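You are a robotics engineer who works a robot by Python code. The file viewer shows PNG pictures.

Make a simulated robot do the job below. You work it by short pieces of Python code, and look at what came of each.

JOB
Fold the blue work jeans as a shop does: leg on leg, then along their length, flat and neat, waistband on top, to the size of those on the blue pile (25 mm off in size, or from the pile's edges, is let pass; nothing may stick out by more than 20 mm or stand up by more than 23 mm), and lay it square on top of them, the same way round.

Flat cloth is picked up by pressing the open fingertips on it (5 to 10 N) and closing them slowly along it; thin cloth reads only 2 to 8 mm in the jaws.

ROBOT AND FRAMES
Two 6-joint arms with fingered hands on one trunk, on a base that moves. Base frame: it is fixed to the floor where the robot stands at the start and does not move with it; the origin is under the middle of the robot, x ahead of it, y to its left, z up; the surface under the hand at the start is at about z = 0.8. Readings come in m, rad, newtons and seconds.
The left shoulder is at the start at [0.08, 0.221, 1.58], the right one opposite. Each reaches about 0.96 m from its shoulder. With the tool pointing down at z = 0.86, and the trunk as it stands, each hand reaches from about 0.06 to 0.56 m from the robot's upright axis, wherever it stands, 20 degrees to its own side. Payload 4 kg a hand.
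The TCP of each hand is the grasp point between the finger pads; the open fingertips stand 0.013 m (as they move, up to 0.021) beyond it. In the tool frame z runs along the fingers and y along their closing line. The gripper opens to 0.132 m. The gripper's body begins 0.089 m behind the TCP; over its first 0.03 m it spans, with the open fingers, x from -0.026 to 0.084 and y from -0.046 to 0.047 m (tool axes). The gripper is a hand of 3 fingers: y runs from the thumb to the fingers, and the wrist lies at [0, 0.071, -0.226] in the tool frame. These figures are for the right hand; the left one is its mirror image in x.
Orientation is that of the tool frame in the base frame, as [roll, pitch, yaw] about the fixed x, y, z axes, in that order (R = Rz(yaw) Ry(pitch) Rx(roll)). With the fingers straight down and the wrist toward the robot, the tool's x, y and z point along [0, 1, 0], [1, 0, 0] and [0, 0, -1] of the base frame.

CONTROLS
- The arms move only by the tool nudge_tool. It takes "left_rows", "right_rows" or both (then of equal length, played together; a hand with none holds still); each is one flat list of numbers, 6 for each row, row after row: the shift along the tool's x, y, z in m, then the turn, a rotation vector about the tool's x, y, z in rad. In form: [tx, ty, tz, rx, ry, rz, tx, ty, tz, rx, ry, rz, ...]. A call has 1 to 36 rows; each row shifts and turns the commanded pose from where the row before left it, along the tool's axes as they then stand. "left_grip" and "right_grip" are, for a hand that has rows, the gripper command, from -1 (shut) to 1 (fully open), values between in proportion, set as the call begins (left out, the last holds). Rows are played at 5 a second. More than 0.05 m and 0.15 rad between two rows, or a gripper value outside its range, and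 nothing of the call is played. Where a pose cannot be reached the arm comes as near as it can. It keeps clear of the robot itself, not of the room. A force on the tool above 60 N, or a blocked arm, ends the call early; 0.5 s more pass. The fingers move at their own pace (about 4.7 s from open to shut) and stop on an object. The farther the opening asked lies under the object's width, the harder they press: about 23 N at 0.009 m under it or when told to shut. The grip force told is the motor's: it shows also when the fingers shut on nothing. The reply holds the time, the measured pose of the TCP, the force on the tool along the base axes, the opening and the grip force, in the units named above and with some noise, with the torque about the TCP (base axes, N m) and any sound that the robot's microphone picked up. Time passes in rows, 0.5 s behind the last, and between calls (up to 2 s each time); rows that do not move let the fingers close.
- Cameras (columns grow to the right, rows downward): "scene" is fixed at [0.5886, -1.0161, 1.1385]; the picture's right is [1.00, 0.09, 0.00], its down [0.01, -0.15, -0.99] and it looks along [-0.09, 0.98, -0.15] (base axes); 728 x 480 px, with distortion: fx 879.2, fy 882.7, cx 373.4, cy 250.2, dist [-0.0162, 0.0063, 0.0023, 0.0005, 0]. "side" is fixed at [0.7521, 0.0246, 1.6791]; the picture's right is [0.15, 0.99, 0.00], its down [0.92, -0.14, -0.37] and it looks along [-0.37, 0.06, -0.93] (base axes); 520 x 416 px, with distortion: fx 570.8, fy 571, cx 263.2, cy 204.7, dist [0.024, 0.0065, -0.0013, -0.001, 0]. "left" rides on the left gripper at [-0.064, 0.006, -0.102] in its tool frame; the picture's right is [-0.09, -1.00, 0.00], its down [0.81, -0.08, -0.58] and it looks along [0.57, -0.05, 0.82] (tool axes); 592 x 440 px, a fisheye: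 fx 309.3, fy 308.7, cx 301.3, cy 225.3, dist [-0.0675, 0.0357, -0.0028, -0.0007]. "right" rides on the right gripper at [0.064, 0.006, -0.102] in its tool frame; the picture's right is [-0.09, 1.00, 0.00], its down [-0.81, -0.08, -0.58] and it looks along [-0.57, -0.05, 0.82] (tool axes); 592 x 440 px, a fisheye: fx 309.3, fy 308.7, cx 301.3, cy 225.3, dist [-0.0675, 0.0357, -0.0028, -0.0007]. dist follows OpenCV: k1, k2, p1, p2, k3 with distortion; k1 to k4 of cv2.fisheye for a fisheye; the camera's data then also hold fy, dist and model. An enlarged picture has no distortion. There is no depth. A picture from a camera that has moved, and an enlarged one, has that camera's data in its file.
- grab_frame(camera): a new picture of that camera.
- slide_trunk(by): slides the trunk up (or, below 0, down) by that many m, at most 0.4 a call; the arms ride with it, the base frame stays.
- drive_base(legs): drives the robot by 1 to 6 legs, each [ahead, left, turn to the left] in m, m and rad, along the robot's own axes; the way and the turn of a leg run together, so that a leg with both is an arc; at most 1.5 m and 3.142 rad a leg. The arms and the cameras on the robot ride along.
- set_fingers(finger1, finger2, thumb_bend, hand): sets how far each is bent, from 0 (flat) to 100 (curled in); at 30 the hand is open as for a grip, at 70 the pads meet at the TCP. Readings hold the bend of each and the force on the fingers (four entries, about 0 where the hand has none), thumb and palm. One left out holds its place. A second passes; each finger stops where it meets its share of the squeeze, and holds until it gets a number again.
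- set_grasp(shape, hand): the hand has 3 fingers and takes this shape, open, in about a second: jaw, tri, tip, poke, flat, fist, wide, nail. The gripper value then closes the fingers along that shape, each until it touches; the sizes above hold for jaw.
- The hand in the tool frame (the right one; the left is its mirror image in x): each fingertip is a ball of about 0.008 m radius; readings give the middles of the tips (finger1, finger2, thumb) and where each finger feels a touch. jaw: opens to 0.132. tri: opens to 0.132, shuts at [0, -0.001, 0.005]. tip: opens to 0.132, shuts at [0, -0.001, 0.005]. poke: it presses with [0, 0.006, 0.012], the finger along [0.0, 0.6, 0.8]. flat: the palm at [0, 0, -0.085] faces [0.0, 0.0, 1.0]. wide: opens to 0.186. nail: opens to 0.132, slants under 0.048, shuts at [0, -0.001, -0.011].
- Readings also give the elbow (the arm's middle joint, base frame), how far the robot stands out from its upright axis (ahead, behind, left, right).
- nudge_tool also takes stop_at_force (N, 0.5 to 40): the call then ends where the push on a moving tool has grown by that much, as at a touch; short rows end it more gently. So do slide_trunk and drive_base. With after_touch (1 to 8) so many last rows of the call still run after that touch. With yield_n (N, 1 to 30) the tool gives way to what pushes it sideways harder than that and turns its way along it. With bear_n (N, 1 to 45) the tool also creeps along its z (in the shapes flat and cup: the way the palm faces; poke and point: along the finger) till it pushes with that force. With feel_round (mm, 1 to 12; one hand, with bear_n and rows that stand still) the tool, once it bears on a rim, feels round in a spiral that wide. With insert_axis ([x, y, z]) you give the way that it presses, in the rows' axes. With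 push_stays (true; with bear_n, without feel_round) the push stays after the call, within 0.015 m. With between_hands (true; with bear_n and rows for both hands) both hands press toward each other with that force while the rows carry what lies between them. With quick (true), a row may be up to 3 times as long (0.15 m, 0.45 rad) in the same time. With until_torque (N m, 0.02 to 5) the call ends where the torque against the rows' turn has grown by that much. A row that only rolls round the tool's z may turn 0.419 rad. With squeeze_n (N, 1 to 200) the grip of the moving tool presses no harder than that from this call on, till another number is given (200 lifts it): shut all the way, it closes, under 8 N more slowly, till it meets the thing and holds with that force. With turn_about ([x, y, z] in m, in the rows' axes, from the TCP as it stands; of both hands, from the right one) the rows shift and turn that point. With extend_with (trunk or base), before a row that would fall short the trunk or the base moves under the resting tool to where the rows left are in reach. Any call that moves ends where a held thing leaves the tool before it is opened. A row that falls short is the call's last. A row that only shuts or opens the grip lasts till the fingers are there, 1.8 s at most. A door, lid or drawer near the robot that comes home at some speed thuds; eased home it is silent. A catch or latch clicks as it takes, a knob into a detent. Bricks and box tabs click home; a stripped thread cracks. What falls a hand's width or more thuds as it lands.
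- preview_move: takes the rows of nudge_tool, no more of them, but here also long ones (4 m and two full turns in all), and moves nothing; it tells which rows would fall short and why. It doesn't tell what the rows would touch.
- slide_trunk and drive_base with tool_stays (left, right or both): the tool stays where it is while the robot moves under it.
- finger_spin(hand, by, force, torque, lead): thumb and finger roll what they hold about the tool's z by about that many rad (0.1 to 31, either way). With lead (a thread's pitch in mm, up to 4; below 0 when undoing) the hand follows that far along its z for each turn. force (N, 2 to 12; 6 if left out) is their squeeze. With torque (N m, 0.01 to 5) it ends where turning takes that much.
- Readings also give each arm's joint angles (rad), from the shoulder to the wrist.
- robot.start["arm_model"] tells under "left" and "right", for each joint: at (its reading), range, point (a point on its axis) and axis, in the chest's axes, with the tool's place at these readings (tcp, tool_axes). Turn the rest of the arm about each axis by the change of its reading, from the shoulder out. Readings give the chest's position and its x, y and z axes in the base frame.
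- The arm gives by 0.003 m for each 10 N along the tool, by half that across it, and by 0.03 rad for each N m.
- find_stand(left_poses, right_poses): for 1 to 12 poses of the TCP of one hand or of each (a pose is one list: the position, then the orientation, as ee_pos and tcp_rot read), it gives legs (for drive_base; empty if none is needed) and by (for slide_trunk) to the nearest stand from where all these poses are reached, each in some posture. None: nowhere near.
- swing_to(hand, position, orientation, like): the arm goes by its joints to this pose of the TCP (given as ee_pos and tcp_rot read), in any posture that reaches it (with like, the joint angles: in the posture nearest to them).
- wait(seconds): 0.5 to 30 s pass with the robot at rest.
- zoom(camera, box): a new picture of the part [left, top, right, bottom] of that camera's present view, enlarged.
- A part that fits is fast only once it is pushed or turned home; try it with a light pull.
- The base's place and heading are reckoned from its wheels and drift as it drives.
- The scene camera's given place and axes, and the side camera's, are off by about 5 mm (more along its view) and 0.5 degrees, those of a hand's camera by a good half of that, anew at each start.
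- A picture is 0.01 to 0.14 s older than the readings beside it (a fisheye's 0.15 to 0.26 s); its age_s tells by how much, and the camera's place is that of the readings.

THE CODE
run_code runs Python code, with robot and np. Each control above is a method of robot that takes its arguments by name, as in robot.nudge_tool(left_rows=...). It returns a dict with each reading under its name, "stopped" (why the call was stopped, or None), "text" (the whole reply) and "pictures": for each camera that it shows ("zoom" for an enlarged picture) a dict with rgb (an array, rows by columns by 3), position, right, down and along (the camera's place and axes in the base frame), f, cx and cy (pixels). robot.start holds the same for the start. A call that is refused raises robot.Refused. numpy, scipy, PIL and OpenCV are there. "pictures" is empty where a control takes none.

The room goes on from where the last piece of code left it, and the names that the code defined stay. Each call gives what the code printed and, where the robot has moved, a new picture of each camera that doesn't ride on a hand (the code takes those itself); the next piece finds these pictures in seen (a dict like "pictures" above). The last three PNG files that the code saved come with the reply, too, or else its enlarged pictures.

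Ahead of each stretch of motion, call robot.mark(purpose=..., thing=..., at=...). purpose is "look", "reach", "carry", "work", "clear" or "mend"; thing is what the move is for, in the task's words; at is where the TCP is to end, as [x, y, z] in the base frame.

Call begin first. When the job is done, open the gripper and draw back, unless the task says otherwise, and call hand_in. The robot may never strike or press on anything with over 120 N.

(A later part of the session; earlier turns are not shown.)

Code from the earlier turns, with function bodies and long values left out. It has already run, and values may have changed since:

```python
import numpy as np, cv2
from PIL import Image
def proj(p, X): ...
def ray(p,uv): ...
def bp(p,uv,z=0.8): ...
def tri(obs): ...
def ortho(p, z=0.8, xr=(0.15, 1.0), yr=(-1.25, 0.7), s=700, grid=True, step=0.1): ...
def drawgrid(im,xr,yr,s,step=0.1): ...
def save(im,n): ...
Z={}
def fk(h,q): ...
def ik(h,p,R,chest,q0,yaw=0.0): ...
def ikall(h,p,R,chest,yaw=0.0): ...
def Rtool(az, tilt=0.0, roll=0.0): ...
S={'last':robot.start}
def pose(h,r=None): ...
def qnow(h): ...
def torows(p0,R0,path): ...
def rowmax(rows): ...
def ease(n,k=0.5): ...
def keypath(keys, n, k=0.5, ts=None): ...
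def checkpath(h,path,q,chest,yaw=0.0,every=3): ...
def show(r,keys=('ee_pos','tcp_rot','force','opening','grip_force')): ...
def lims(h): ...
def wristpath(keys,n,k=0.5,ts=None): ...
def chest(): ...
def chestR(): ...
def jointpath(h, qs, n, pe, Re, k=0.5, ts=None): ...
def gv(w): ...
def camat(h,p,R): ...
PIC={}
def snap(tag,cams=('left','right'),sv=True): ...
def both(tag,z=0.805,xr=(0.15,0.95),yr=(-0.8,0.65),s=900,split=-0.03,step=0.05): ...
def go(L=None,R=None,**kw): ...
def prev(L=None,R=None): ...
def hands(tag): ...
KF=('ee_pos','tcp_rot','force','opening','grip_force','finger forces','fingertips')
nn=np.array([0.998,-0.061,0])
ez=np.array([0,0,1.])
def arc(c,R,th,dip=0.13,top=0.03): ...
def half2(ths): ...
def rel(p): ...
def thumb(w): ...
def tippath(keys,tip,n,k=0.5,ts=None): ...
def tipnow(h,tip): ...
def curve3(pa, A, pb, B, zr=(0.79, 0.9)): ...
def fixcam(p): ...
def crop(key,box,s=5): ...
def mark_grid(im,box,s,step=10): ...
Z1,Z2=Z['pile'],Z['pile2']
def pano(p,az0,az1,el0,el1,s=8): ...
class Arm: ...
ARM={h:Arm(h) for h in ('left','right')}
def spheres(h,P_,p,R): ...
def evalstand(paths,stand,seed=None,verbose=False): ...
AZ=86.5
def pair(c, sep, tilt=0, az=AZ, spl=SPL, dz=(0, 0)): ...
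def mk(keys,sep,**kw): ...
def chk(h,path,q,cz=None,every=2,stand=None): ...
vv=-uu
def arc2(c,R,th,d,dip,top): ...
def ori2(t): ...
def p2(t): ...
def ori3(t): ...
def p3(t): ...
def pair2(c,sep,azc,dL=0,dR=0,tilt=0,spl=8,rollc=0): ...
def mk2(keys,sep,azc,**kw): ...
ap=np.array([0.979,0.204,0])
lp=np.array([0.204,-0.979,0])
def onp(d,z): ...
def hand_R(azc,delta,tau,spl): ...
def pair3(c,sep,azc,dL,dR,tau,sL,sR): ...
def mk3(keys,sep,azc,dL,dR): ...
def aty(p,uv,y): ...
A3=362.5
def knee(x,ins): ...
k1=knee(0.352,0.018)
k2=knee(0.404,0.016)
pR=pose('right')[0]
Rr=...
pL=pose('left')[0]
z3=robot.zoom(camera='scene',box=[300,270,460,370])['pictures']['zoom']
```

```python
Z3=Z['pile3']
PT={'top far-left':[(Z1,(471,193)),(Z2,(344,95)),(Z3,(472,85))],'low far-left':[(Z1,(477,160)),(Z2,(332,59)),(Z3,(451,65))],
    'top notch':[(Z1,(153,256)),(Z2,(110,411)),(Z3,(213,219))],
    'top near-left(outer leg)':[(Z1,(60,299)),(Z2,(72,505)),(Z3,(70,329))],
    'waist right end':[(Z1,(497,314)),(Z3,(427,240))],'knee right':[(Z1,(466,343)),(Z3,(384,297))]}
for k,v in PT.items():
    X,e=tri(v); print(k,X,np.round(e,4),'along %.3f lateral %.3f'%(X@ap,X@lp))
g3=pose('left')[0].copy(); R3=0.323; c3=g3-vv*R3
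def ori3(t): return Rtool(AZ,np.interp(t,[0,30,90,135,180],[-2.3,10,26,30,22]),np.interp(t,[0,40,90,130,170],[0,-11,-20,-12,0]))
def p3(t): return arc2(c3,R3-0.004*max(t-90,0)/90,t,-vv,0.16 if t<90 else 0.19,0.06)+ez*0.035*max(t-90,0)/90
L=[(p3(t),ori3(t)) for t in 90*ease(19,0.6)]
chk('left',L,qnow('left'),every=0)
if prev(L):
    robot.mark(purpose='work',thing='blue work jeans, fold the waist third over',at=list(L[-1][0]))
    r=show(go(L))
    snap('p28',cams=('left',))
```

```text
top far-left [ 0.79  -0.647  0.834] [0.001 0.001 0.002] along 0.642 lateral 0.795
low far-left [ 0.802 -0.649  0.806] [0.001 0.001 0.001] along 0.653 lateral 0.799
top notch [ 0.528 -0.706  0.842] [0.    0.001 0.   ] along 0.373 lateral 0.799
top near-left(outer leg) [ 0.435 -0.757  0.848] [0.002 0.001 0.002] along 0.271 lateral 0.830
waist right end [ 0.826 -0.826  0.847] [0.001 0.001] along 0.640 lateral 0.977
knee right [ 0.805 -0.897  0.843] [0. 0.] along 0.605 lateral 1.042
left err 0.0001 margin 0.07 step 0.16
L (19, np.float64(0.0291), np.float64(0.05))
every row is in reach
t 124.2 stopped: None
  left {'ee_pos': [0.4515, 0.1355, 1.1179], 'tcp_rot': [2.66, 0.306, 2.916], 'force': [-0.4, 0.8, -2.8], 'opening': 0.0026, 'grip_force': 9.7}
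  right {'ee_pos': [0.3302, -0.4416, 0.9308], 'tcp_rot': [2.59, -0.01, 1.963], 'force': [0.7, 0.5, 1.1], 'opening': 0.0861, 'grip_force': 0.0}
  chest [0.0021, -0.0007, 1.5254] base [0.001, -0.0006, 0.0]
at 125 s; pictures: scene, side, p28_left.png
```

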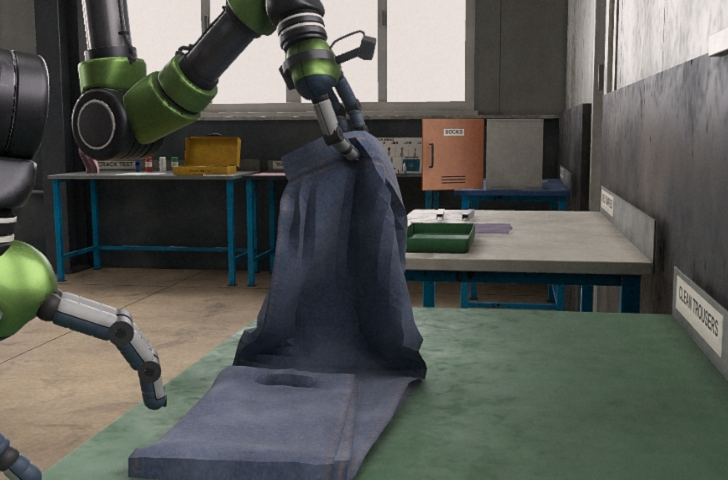

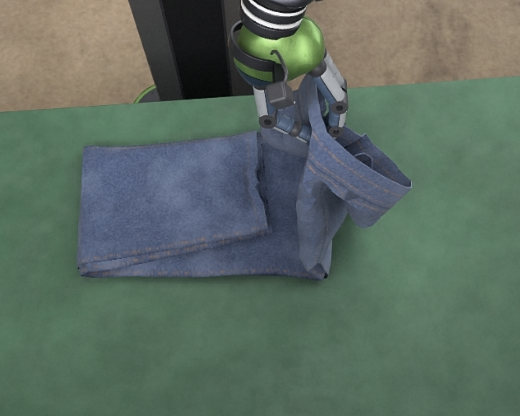

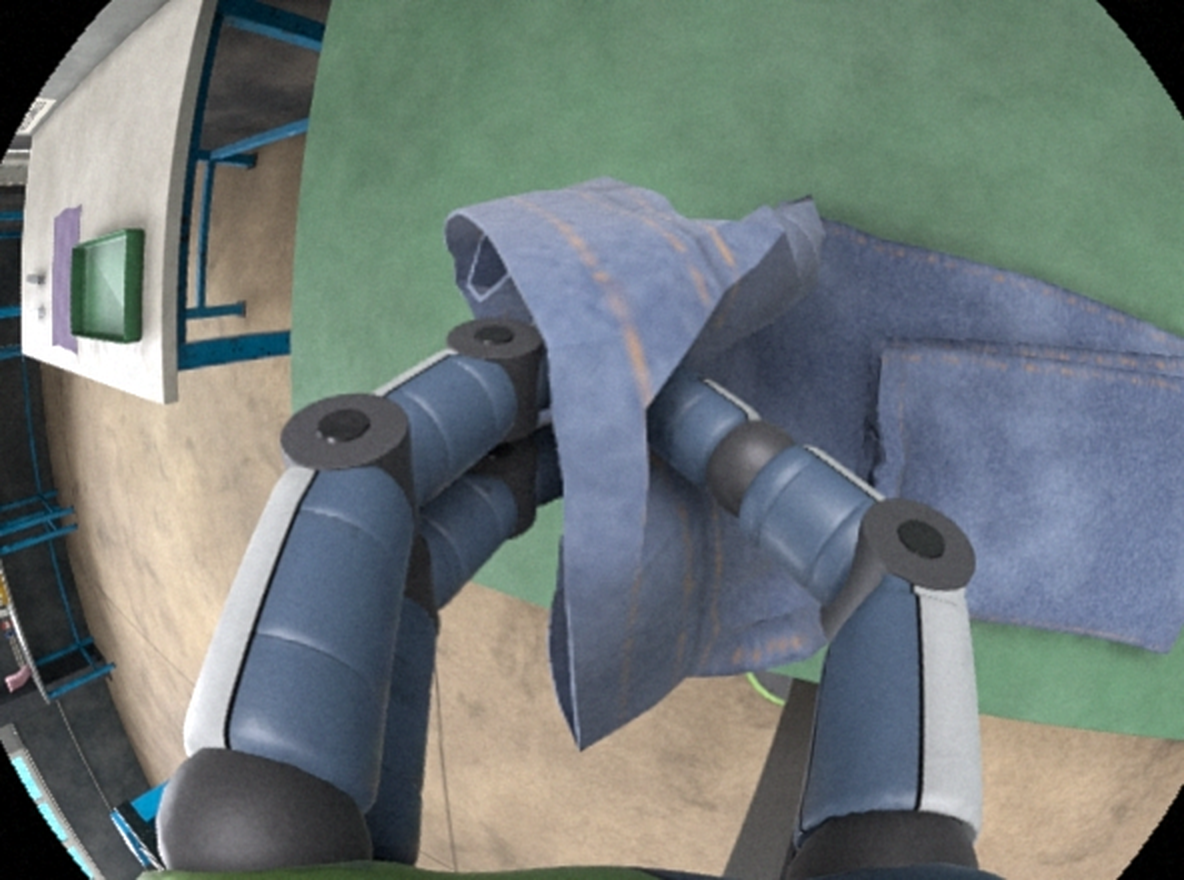

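```python
def ori3(t): return Rtool(AZ,np.interp(t,[0,30,90,135,180],[-2.3,10,26,30,22]),np.interp(t,[0,40,90,125,150],[0,-11,-20,-6,0]))
L=[(p3(t),ori3(t)) for t in 90+76*ease(20,0.6)]
chk('left',L,qnow('left'),every=0)
if prev(L):
    robot.mark(purpose='work',thing='blue work jeans, fold the waist third over',at=list(L[-1][0]))
    r=show(go(L))
    snap('p29',cams=('side','left'),sv=False)
    Image.fromarray(PIC['p29','left']['rgb']).resize((1184,880),Image.LANCZOS).save('a.png')
    save(ortho(PIC['p29','side'],0.82,(0.2,0.65),(-0.35,0.3),1600,step=0.05),'c.png')
    z3=robot.zoom(camera='scene',box=[110,290,460,480])['pictures']['zoom']; save(z3['rgb'],'b.png')
```

```text
left err 0.0002 margin 0.08 step 0.08
L (20, np.float64(0.0213), np.float64(0.036))
every row is in reach
t 129.4 stopped: None
  left {'ee_pos': [0.4366, -0.1416, 0.9168], 'tcp_rot': [2.712, 0.005, 3.084], 'force': [-1.3, 1.4, -2.2], 'opening': 0.0029, 'grip_force': 10.2}
  right {'ee_pos': [0.3302, -0.4421, 0.9305], 'tcp_rot': [2.59, -0.01, 1.963], 'force': [0.9, 0.2, 1.2], 'opening': 0.0861, 'grip_force': 0.1}
  chest [0.0026, -0.0019, 1.5254] base [0.001, -0.0006, 0.0]
at 130 s; pictures: scene, side, a.png, c.png, b.png
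```

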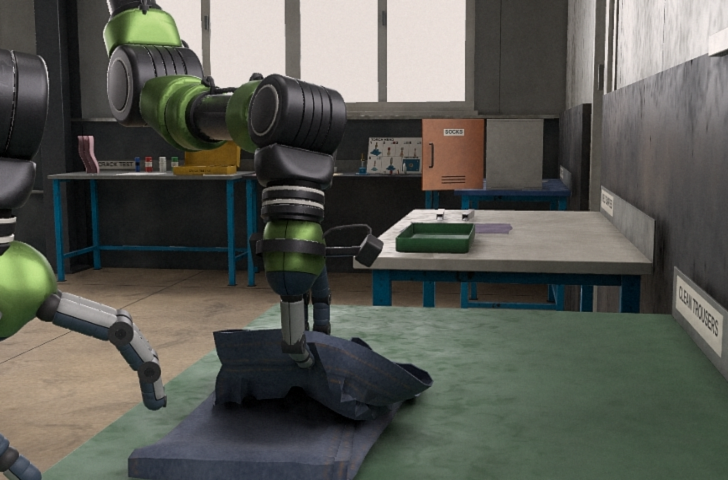

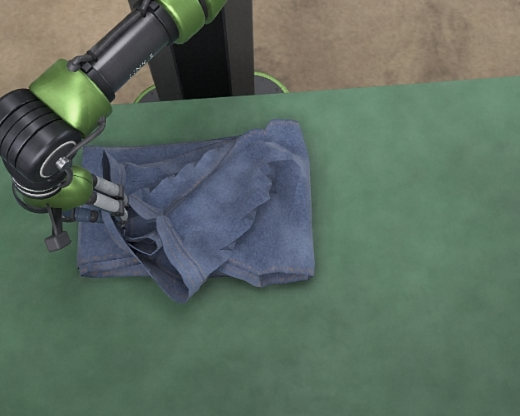

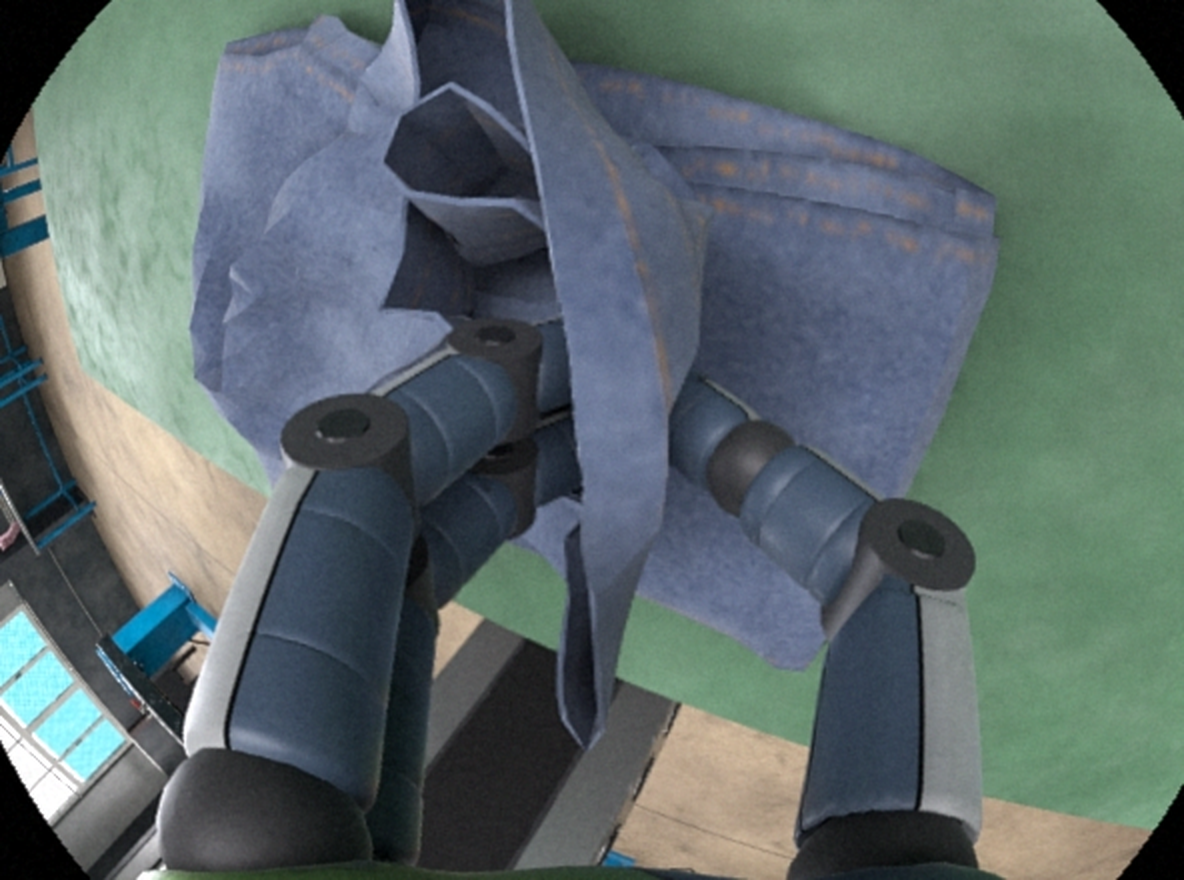

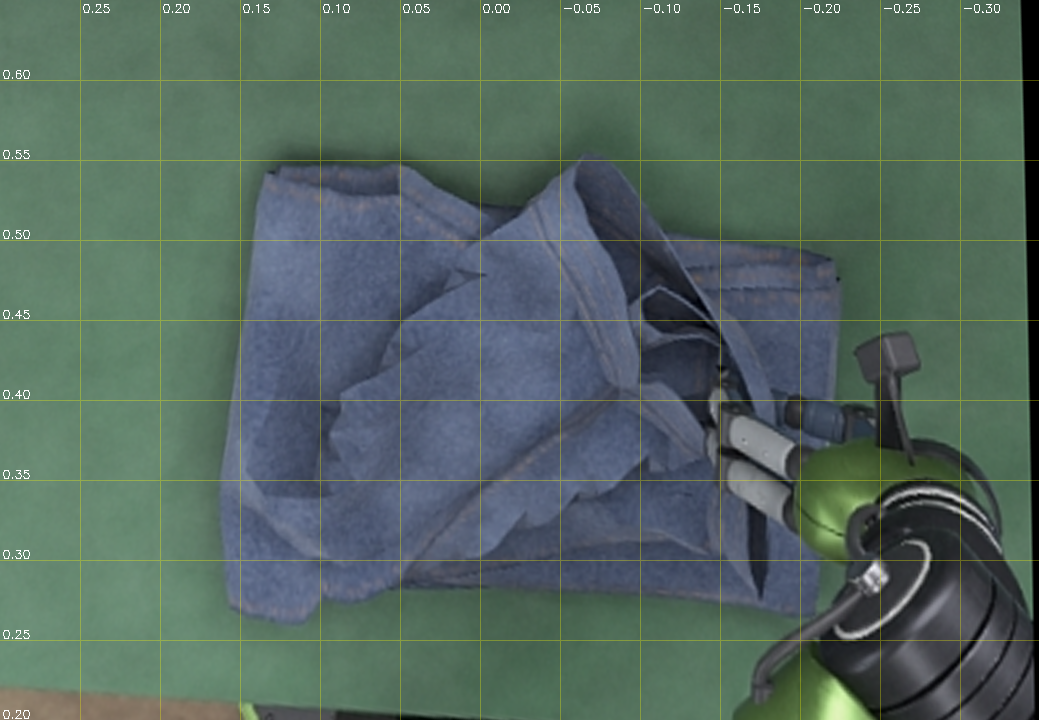

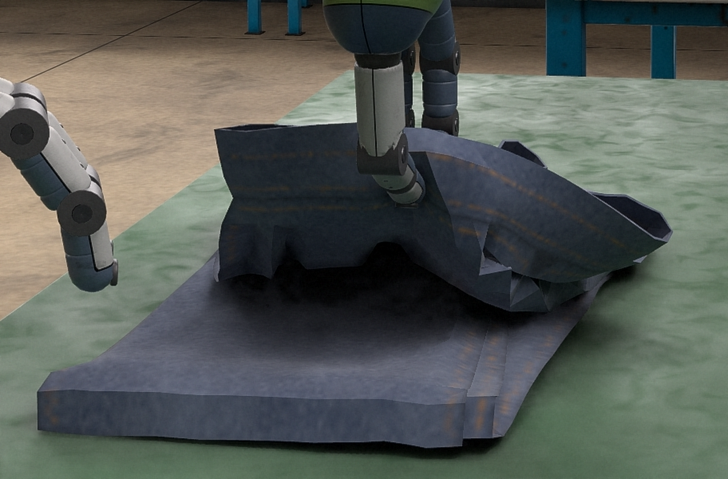

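```python
za=robot.zoom(camera='side',box=[70,110,330,318])['pictures']['zoom']; Image.fromarray(za['rgb']).resize((1300,1040),Image.LANCZOS).save('a.png')
zb=robot.zoom(camera='side',box=[90,140,220,244])['pictures']['zoom']; zc=robot.zoom(camera='side',box=[110,200,240,304])['pictures']['zoom']
Image.fromarray(np.hstack([zb['rgb'],zc['rgb']])).resize((1560,624),Image.LANCZOS).save('b.png')
Image.fromarray(seen['side']['rgb'] if False else PIC['p28','left']['rgb']).save('tmp.jpg')
zd=robot.zoom(camera='left',box=[80,0,380,300])['pictures']['zoom']; Image.fromarray(zd['rgb']).resize((1000,1000),Image.LANCZOS).save('c.png')
```

```text
at 130 s; pictures: a.png, b.png, c.png
```

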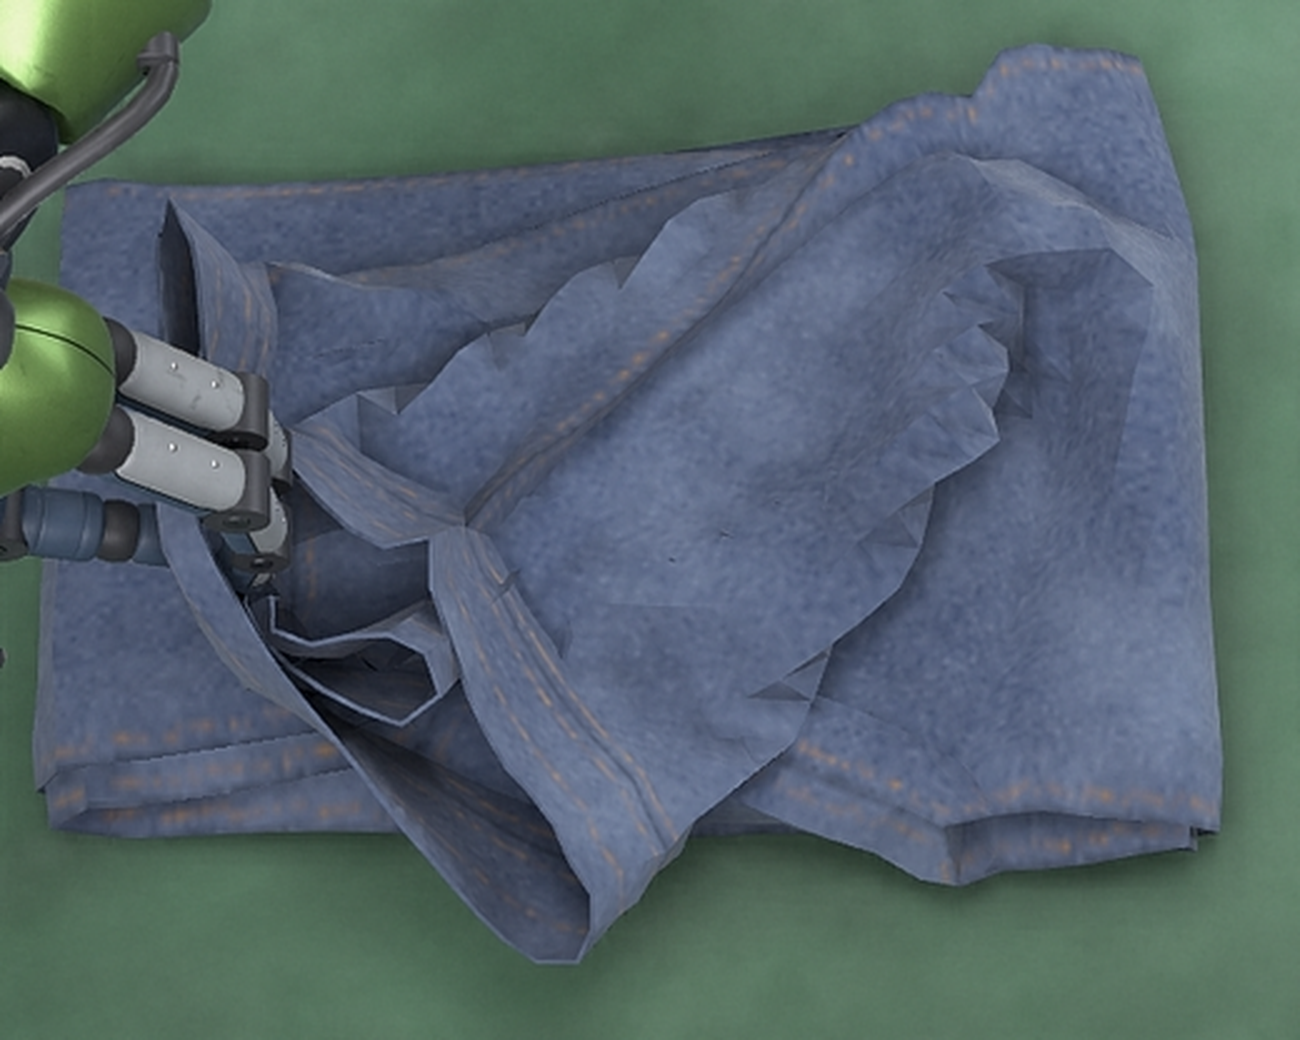

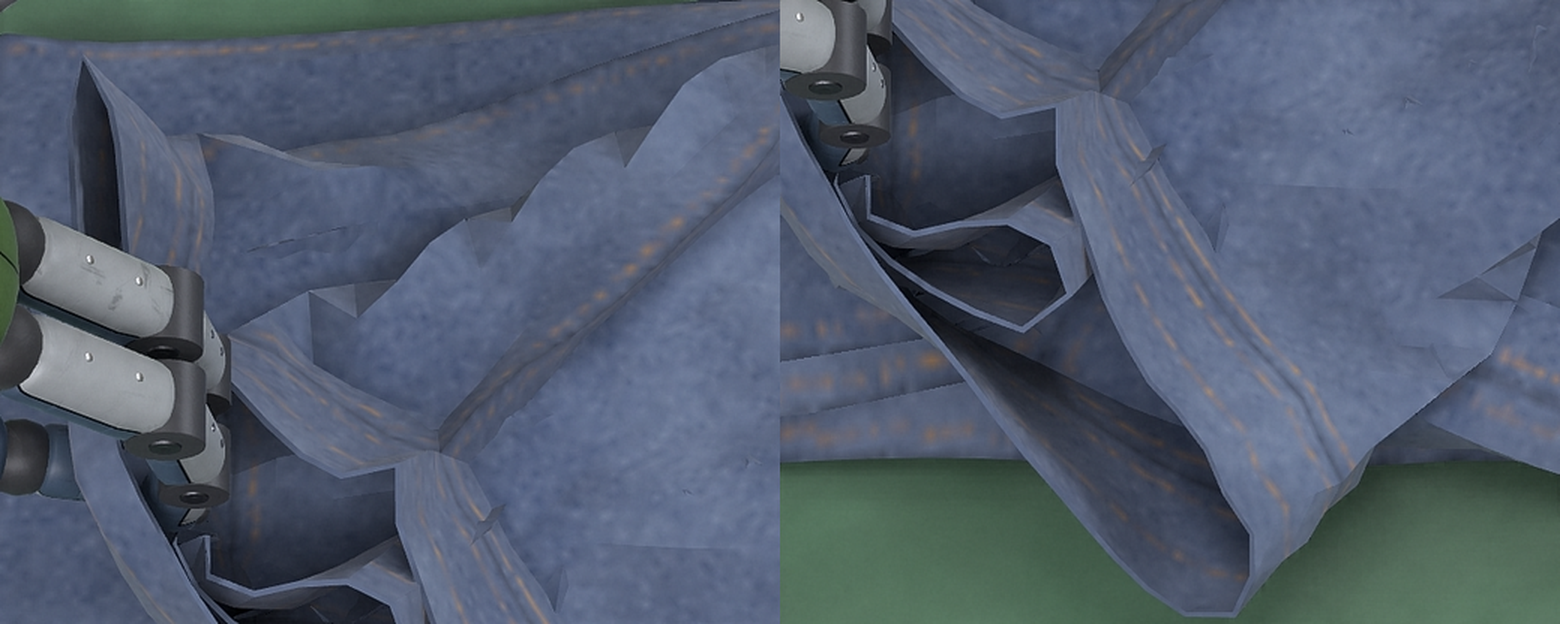

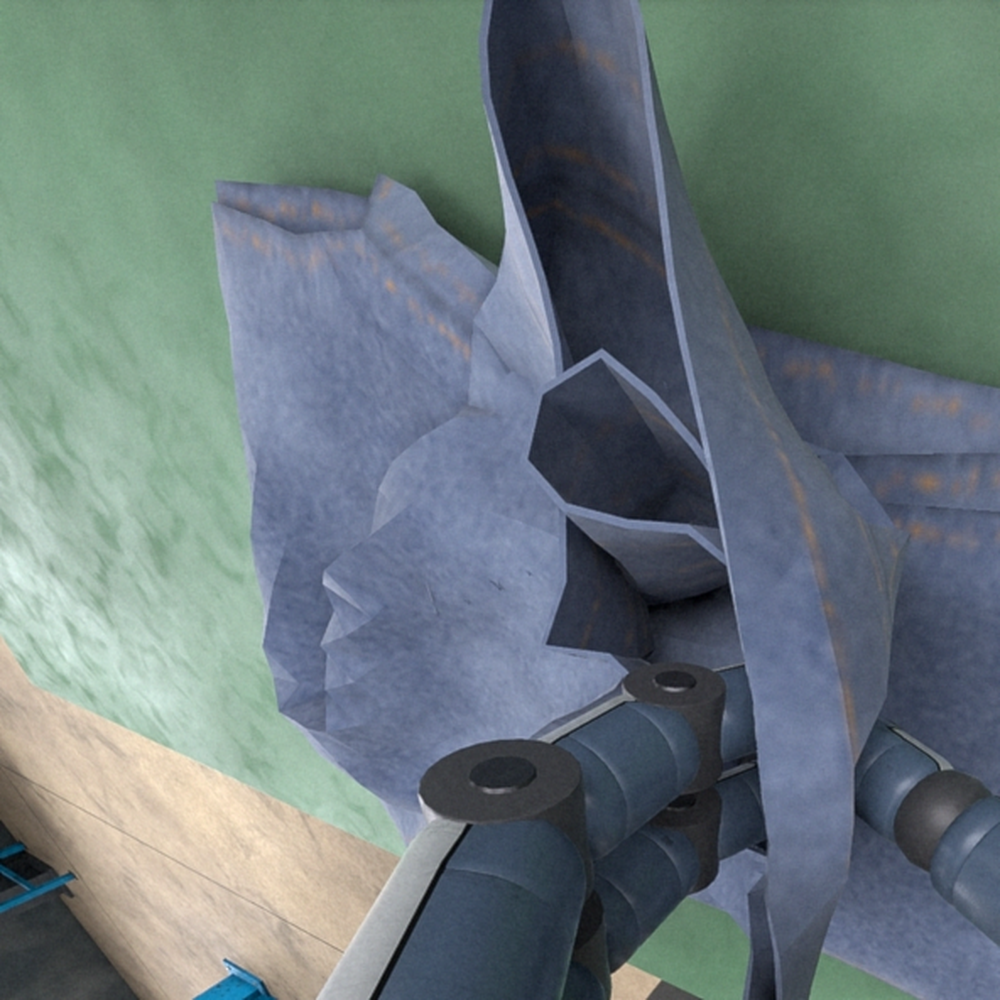

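```python
pL=pose('left')[0]
e=np.array([0.431,-0.186,0.858])
L=keypath([[*pL,AZ,24.6,0],[0.433,-0.170,0.885,AZ,22,0],[*e,AZ,20,0]],8,0.7)
chk('left',L,qnow('left'),every=0)
if prev(L):
    robot.mark(purpose='work',thing='blue work jeans, fold the waist third over',at=list(e))
    r=show(go(L))
def views(tag,hand='left',box=(60,100,340,324),sbox=(110,290,460,480)):
    snap(tag,cams=('side',hand),sv=False)
    Image.fromarray(PIC[tag,hand]['rgb']).resize((1184,880),Image.LANCZOS).save('a.png')
    PIC[tag,'sz']=robot.zoom(camera='side',box=list(box))['pictures']['zoom']; Image.fromarray(PIC[tag,'sz']['rgb']).resize((1040,832),Image.LANCZOS).save('b.png')
    PIC[tag,'cz']=fixcam(robot.zoom(camera='scene',box=list(sbox))['pictures']['zoom']); save(PIC[tag,'cz']['rgb'],'c.png')
views('p30')
```

```text
left err 0.0002 margin 0.52 step 0.06
L (8, np.float64(0.0127), np.float64(0.014))
every row is in reach
t 132.3 stopped: None
  left {'ee_pos': [0.4307, -0.1856, 0.8583], 'tcp_rot': [2.789, -0.007, 3.083], 'force': [-0.6, 2.0, -1.4], 'opening': 0.0029, 'grip_force': 9.8}
  right {'ee_pos': [0.3302, -0.4421, 0.9305], 'tcp_rot': [2.59, -0.01, 1.961], 'force': [0.9, 0.2, 1.5], 'opening': 0.0861, 'grip_force': 0.0}
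  chest [0.0026, -0.0021, 1.5254] base [0.001, -0.0006, 0.0]
at 132 s; pictures: scene, side, a.png, b.png, c.png
```

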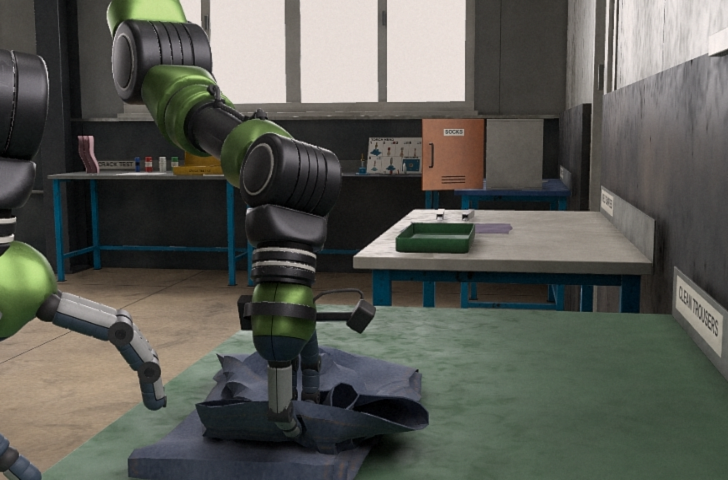

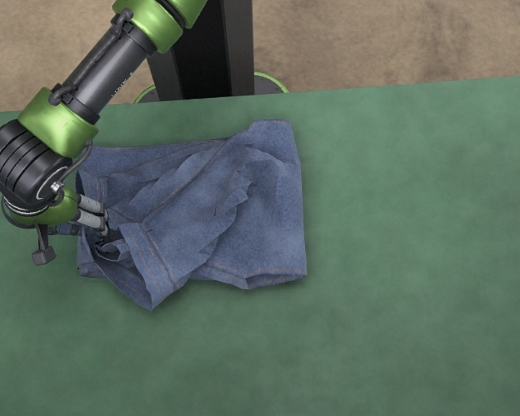

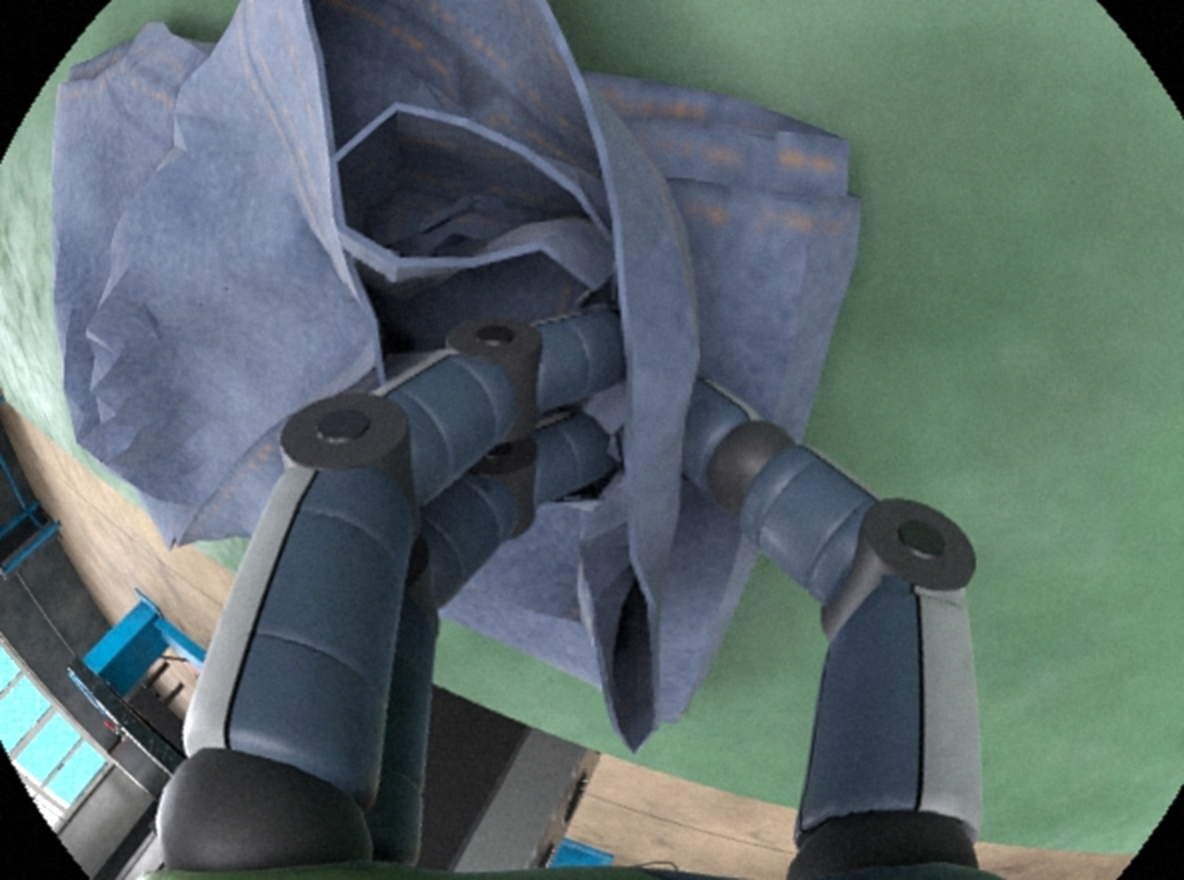

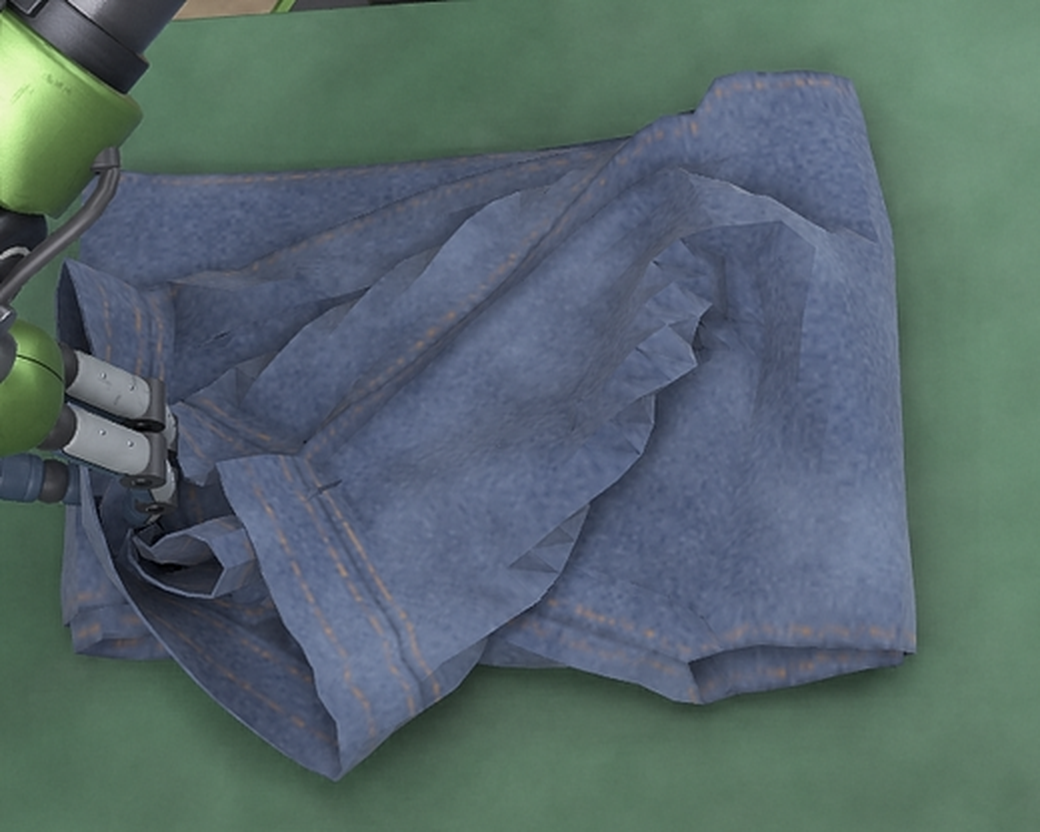

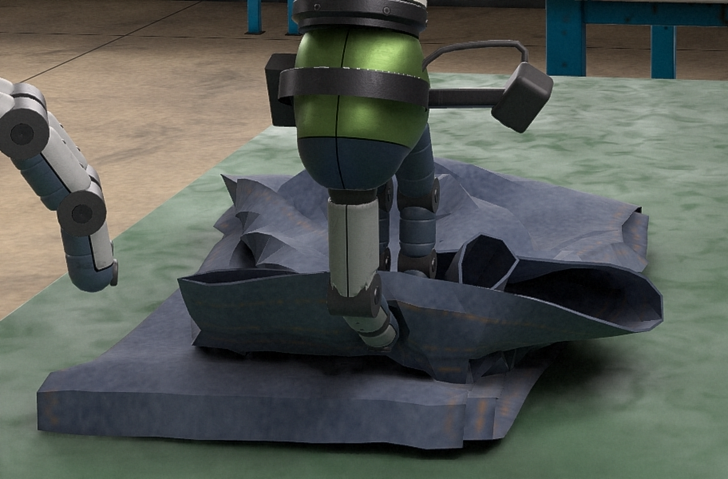

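```python
pL=pose('left')[0]
L=keypath([[*pL,AZ,20,0],[*(pL-vv*0.016+ez*0.002),AZ,10,0],[*(pL-vv*0.028+ez*0.012),AZ,0,0],[*(pL-vv*0.028+ez*0.06),AZ,0,0],[*(pL-vv*0.01+ez*0.10),AZ,0,0]],18,0.2,ts=[0,1.2,2.4,3.2,3.8])
chk('left',L,qnow('left'),every=0)
if prev(L):
    robot.mark(purpose='clear',thing='blue work jeans, waistband',at=list(L[-1][0]))
    r=show(go(L,left_grip=gv(0.07)))
views('p31')
```

```text
left err 0.0002 margin 0.55 step 0.06
L (18, np.float64(0.016), np.float64(0.045))
every row is in reach
t 136.5 stopped: None
  left {'ee_pos': [0.4294, -0.1953, 0.958], 'tcp_rot': [-3.136, 0.009, 3.077], 'force': [0.2, 0.3, -0.9], 'opening': 0.0694, 'grip_force': 0.0}
  right {'ee_pos': [0.3301, -0.4419, 0.9306], 'tcp_rot': [2.59, -0.01, 1.963], 'force': [0.6, 0.5, 1.3], 'opening': 0.0861, 'grip_force': 0.1}
  chest [0.0022, -0.0015, 1.5254] base [0.001, -0.0006, 0.0]
at 136 s; pictures: scene, side, a.png, b.png, c.png
```

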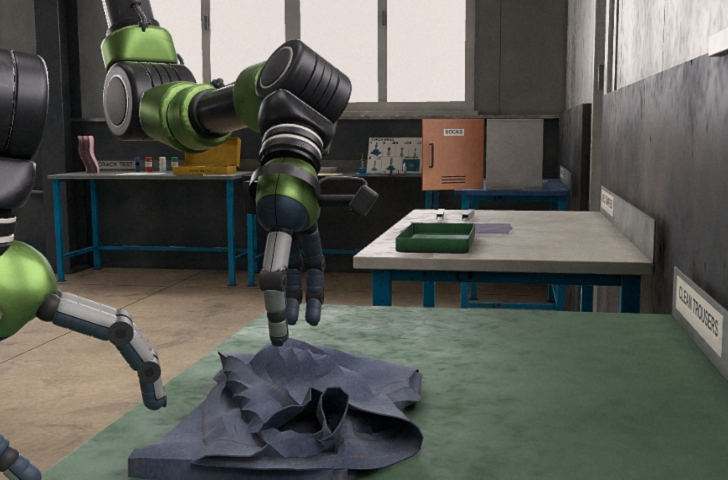

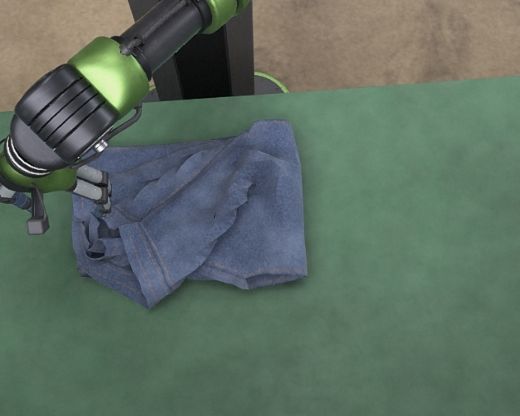

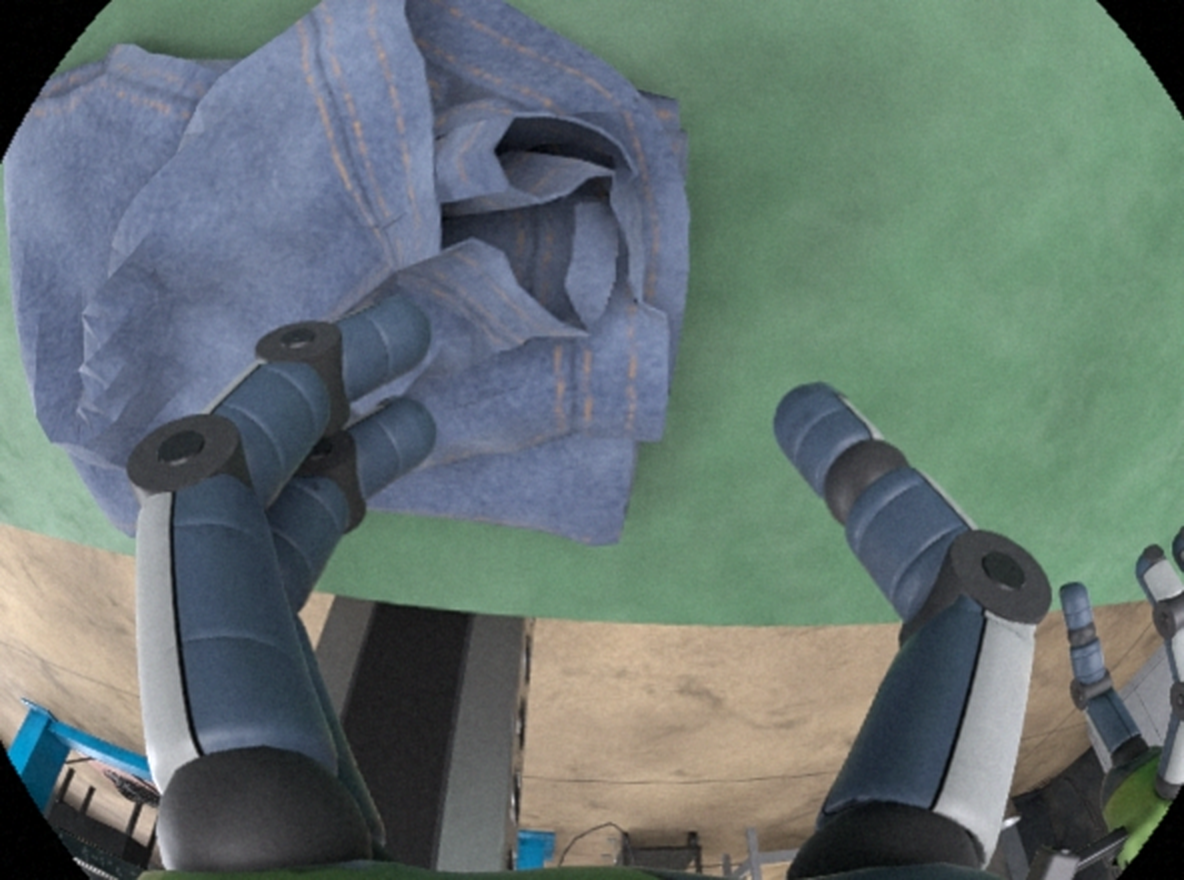

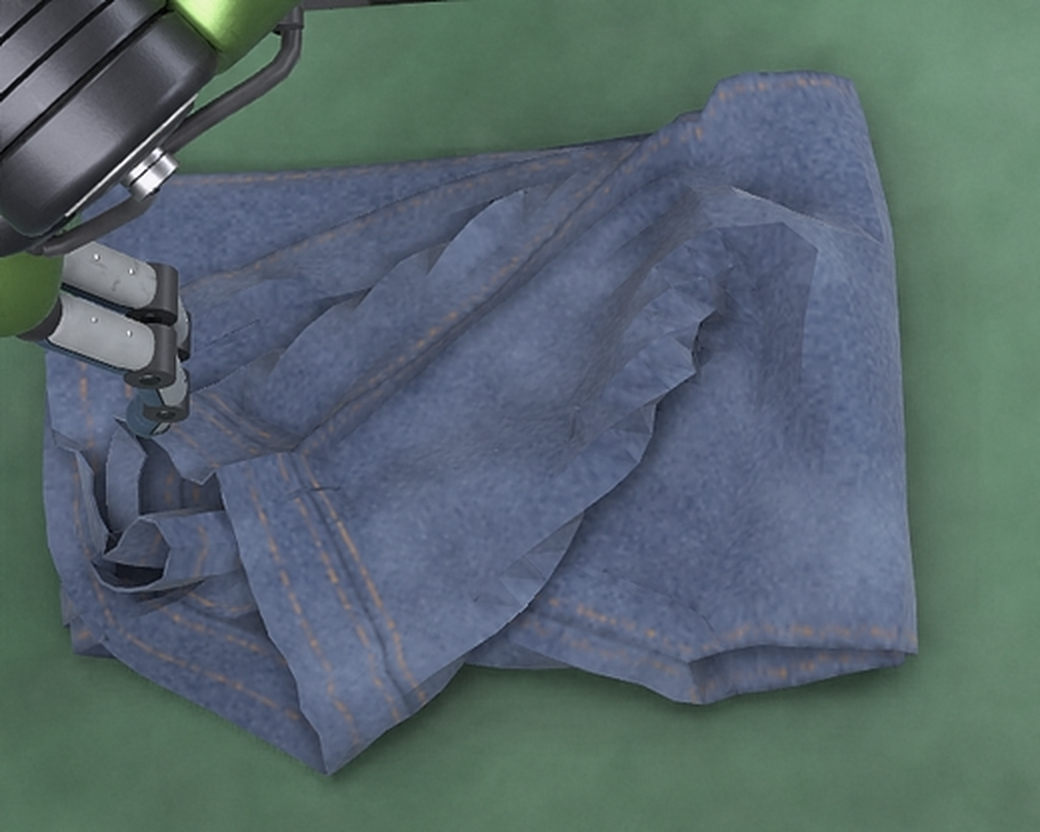

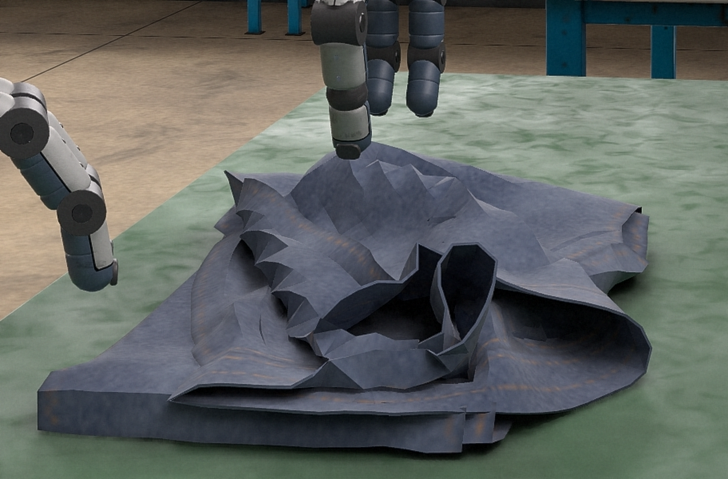

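```python
def T3(tag,l=None,s=None,c=None,hand='left'):
    o=[]
    if l: o.append((PIC[tag,hand],(np.array(l)+0.5)/2-0.5))
    if s: o.append((PIC[tag,'sz'],(np.array(s)+0.5)/2-0.5))
    if c: o.append((PIC[tag,'cz'],c))
    X,e=tri(o); return X,np.round(e,4)
for nm,a in {'F tip':((500,135),(168,550),(470,243)),'F crease':((612,178),(104,552),(438,353)),'F near rim':((515,195),(148,518),(440,262)),'F far rim':((570,115),(130,590),(496,270)),
             'B tip':(None,(328,773),(652,350)),'side corner':((440,245),(217,466),(417,243)),'side junction':((395,272),(298,450),(385,282)),
             'far-half corner':((662,440),None,(168,400)),'knee outer':((620,540),None,(38,392)),'knee inner':((682,130),(65,600),(463,403)),'fold B inner':(None,(916,645),(640,208)),'fold B outer':(None,(850,78),(224,170))}.items():
    X,e=T3('p31',*a); print(nm,X,e,'s %.3f n %.3f'%(X@vv,X@nn))
p,R=pose('left')
for t in S['last']['left_fingertips']:
    X=p+R@np.array(t); print(X,proj(PIC['p31','sz'],X)*2,proj(PIC['p31','cz'],X))
```

```text
F tip [ 0.473 -0.166  0.885] [0.005 0.001 0.005] s -0.136 n 0.482
F crease [ 0.457 -0.2    0.842] [0.002 0.002 0.001] s -0.171 n 0.468
F near rim [ 0.456 -0.171  0.878] [0.003 0.002 0.002] s -0.143 n 0.466
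F far rim [ 0.483 -0.184  0.877] [0.002 0.002 0.001] s -0.154 n 0.493
B tip [ 0.554 -0.121  0.818] [0.001 0.001] s -0.087 n 0.560
side corner [ 0.44  -0.145  0.878] [0.003 0.002 0.001] s -0.118 n 0.448
side junction [ 0.422 -0.119  0.847] [0.003 0.002 0.005] s -0.093 n 0.428
far-half corner [ 0.336 -0.227  0.824] [0. 0.] s -0.206 n 0.349
knee outer [ 0.267 -0.21   0.819] [0.001 0.001] s -0.194 n 0.280
knee inner [ 0.472 -0.223  0.828] [0.004 0.005 0.001] s -0.194 n 0.485
fold B inner [0.538 0.124 0.825] [0.001 0.001] s 0.157 n 0.529
fold B outer [0.268 0.14  0.836] [0.008 0.008] s 0.156 n 0.259
[ 0.444 -0.153  0.953] [148.014 415.267] [423.451  98.485]
[ 0.42  -0.151  0.952] [150.48  357.039] [376.716  98.64 ]
[ 0.426 -0.241  0.954] [-96.03  404.363] [351.605 138.229]
at 136 s; pictures: none, as the robot has not moved
```

```python
def curaz(h):
    R=pose(h)[1]; y=R[:,1]; az=np.degrees(np.arctan2(y[1],y[0])); return az,np.degrees(np.arcsin(y[2]))
def jgo(h,p,R,n,via=(),k=0.6,seed=None):
    A=ARM[h]; c=chest(); Rb=chestR(); qs=[qnow(h)]
    for pp,RR in list(via)+[(p,R)]:
        q=qs[-1] if seed is None else np.array(seed,float)
        q,e,_,_,_=A.ik(Rb.T@(np.array(pp)-c),Rb.T@RR,q,it=150); qs.append(q)
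        if e>0.002: print('IK miss',h,pp,e,q)
    print(h,np.array(qs))
    return jointpath(h,qs,n,np.array(p),R,k)
pL=pose('left')[0]
L=keypath([[*pL,AZ,0,0],[0.42,0.17,0.97,AZ,10,0]],14,0.7); L=L+[L[-1]]*10
Rr=jgo('right',[0.470,-0.178,0.925],Rtool(172,0,0),24,seed=[-0.1,0.1,1.5,0,-1.0,-2.8],k=0.4)
for i in range(0,24,3): print(i,Rr[i][0],L[i][0])
if prev(L,Rr):
    robot.mark(purpose='mend',thing='blue work jeans, inner centre of the waistband',at=[0.47,-0.178,0.925])
    r=show(go(L,Rr,right_grip=gv(0.04)))
    views('p32','right')
```

```text
right [[ 0.895 -0.183  1.895 -0.14  -1.761 -1.311]
 [-0.166 -0.145  1.828 -0.23  -1.023 -2.784]]
0 [ 0.337 -0.435  0.93 ] [ 0.429 -0.184  0.958]
3 [ 0.361 -0.41   0.93 ] [ 0.427 -0.116  0.961]
6 [ 0.385 -0.376  0.928] [ 0.425 -0.013  0.964]
9 [ 0.406 -0.337  0.926] [0.422 0.091 0.967]
12 [ 0.424 -0.297  0.923] [0.42  0.159 0.97 ]
15 [ 0.439 -0.259  0.921] [0.42 0.17 0.97]
18 [ 0.453 -0.224  0.921] [0.42 0.17 0.97]
21 [ 0.464 -0.195  0.923] [0.42 0.17 0.97]
L (24, np.float64(0.0363), np.float64(0.017))
R (24, np.float64(0.0149), np.float64(0.136))
every row is in reach
t 142.4 stopped: None
  left {'ee_pos': [0.4196, 0.1702, 0.9701], 'tcp_rot': [2.969, -0.007, 3.078], 'force': [-0.8, -0.2, -0.9], 'opening': 0.0698, 'grip_force': 0.0}
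  right {'ee_pos': [0.4701, -0.1774, 0.9257], 'tcp_rot': [-3.14, -0.002, -1.712], 'force': [0.6, 0.1, 0.2], 'opening': 0.0403, 'grip_force': 0.1}
  chest [0.0023, -0.0, 1.5254] base [0.001, -0.0006, 0.0]
at 142 s; pictures: scene, side, a.png, b.png, c.png
```

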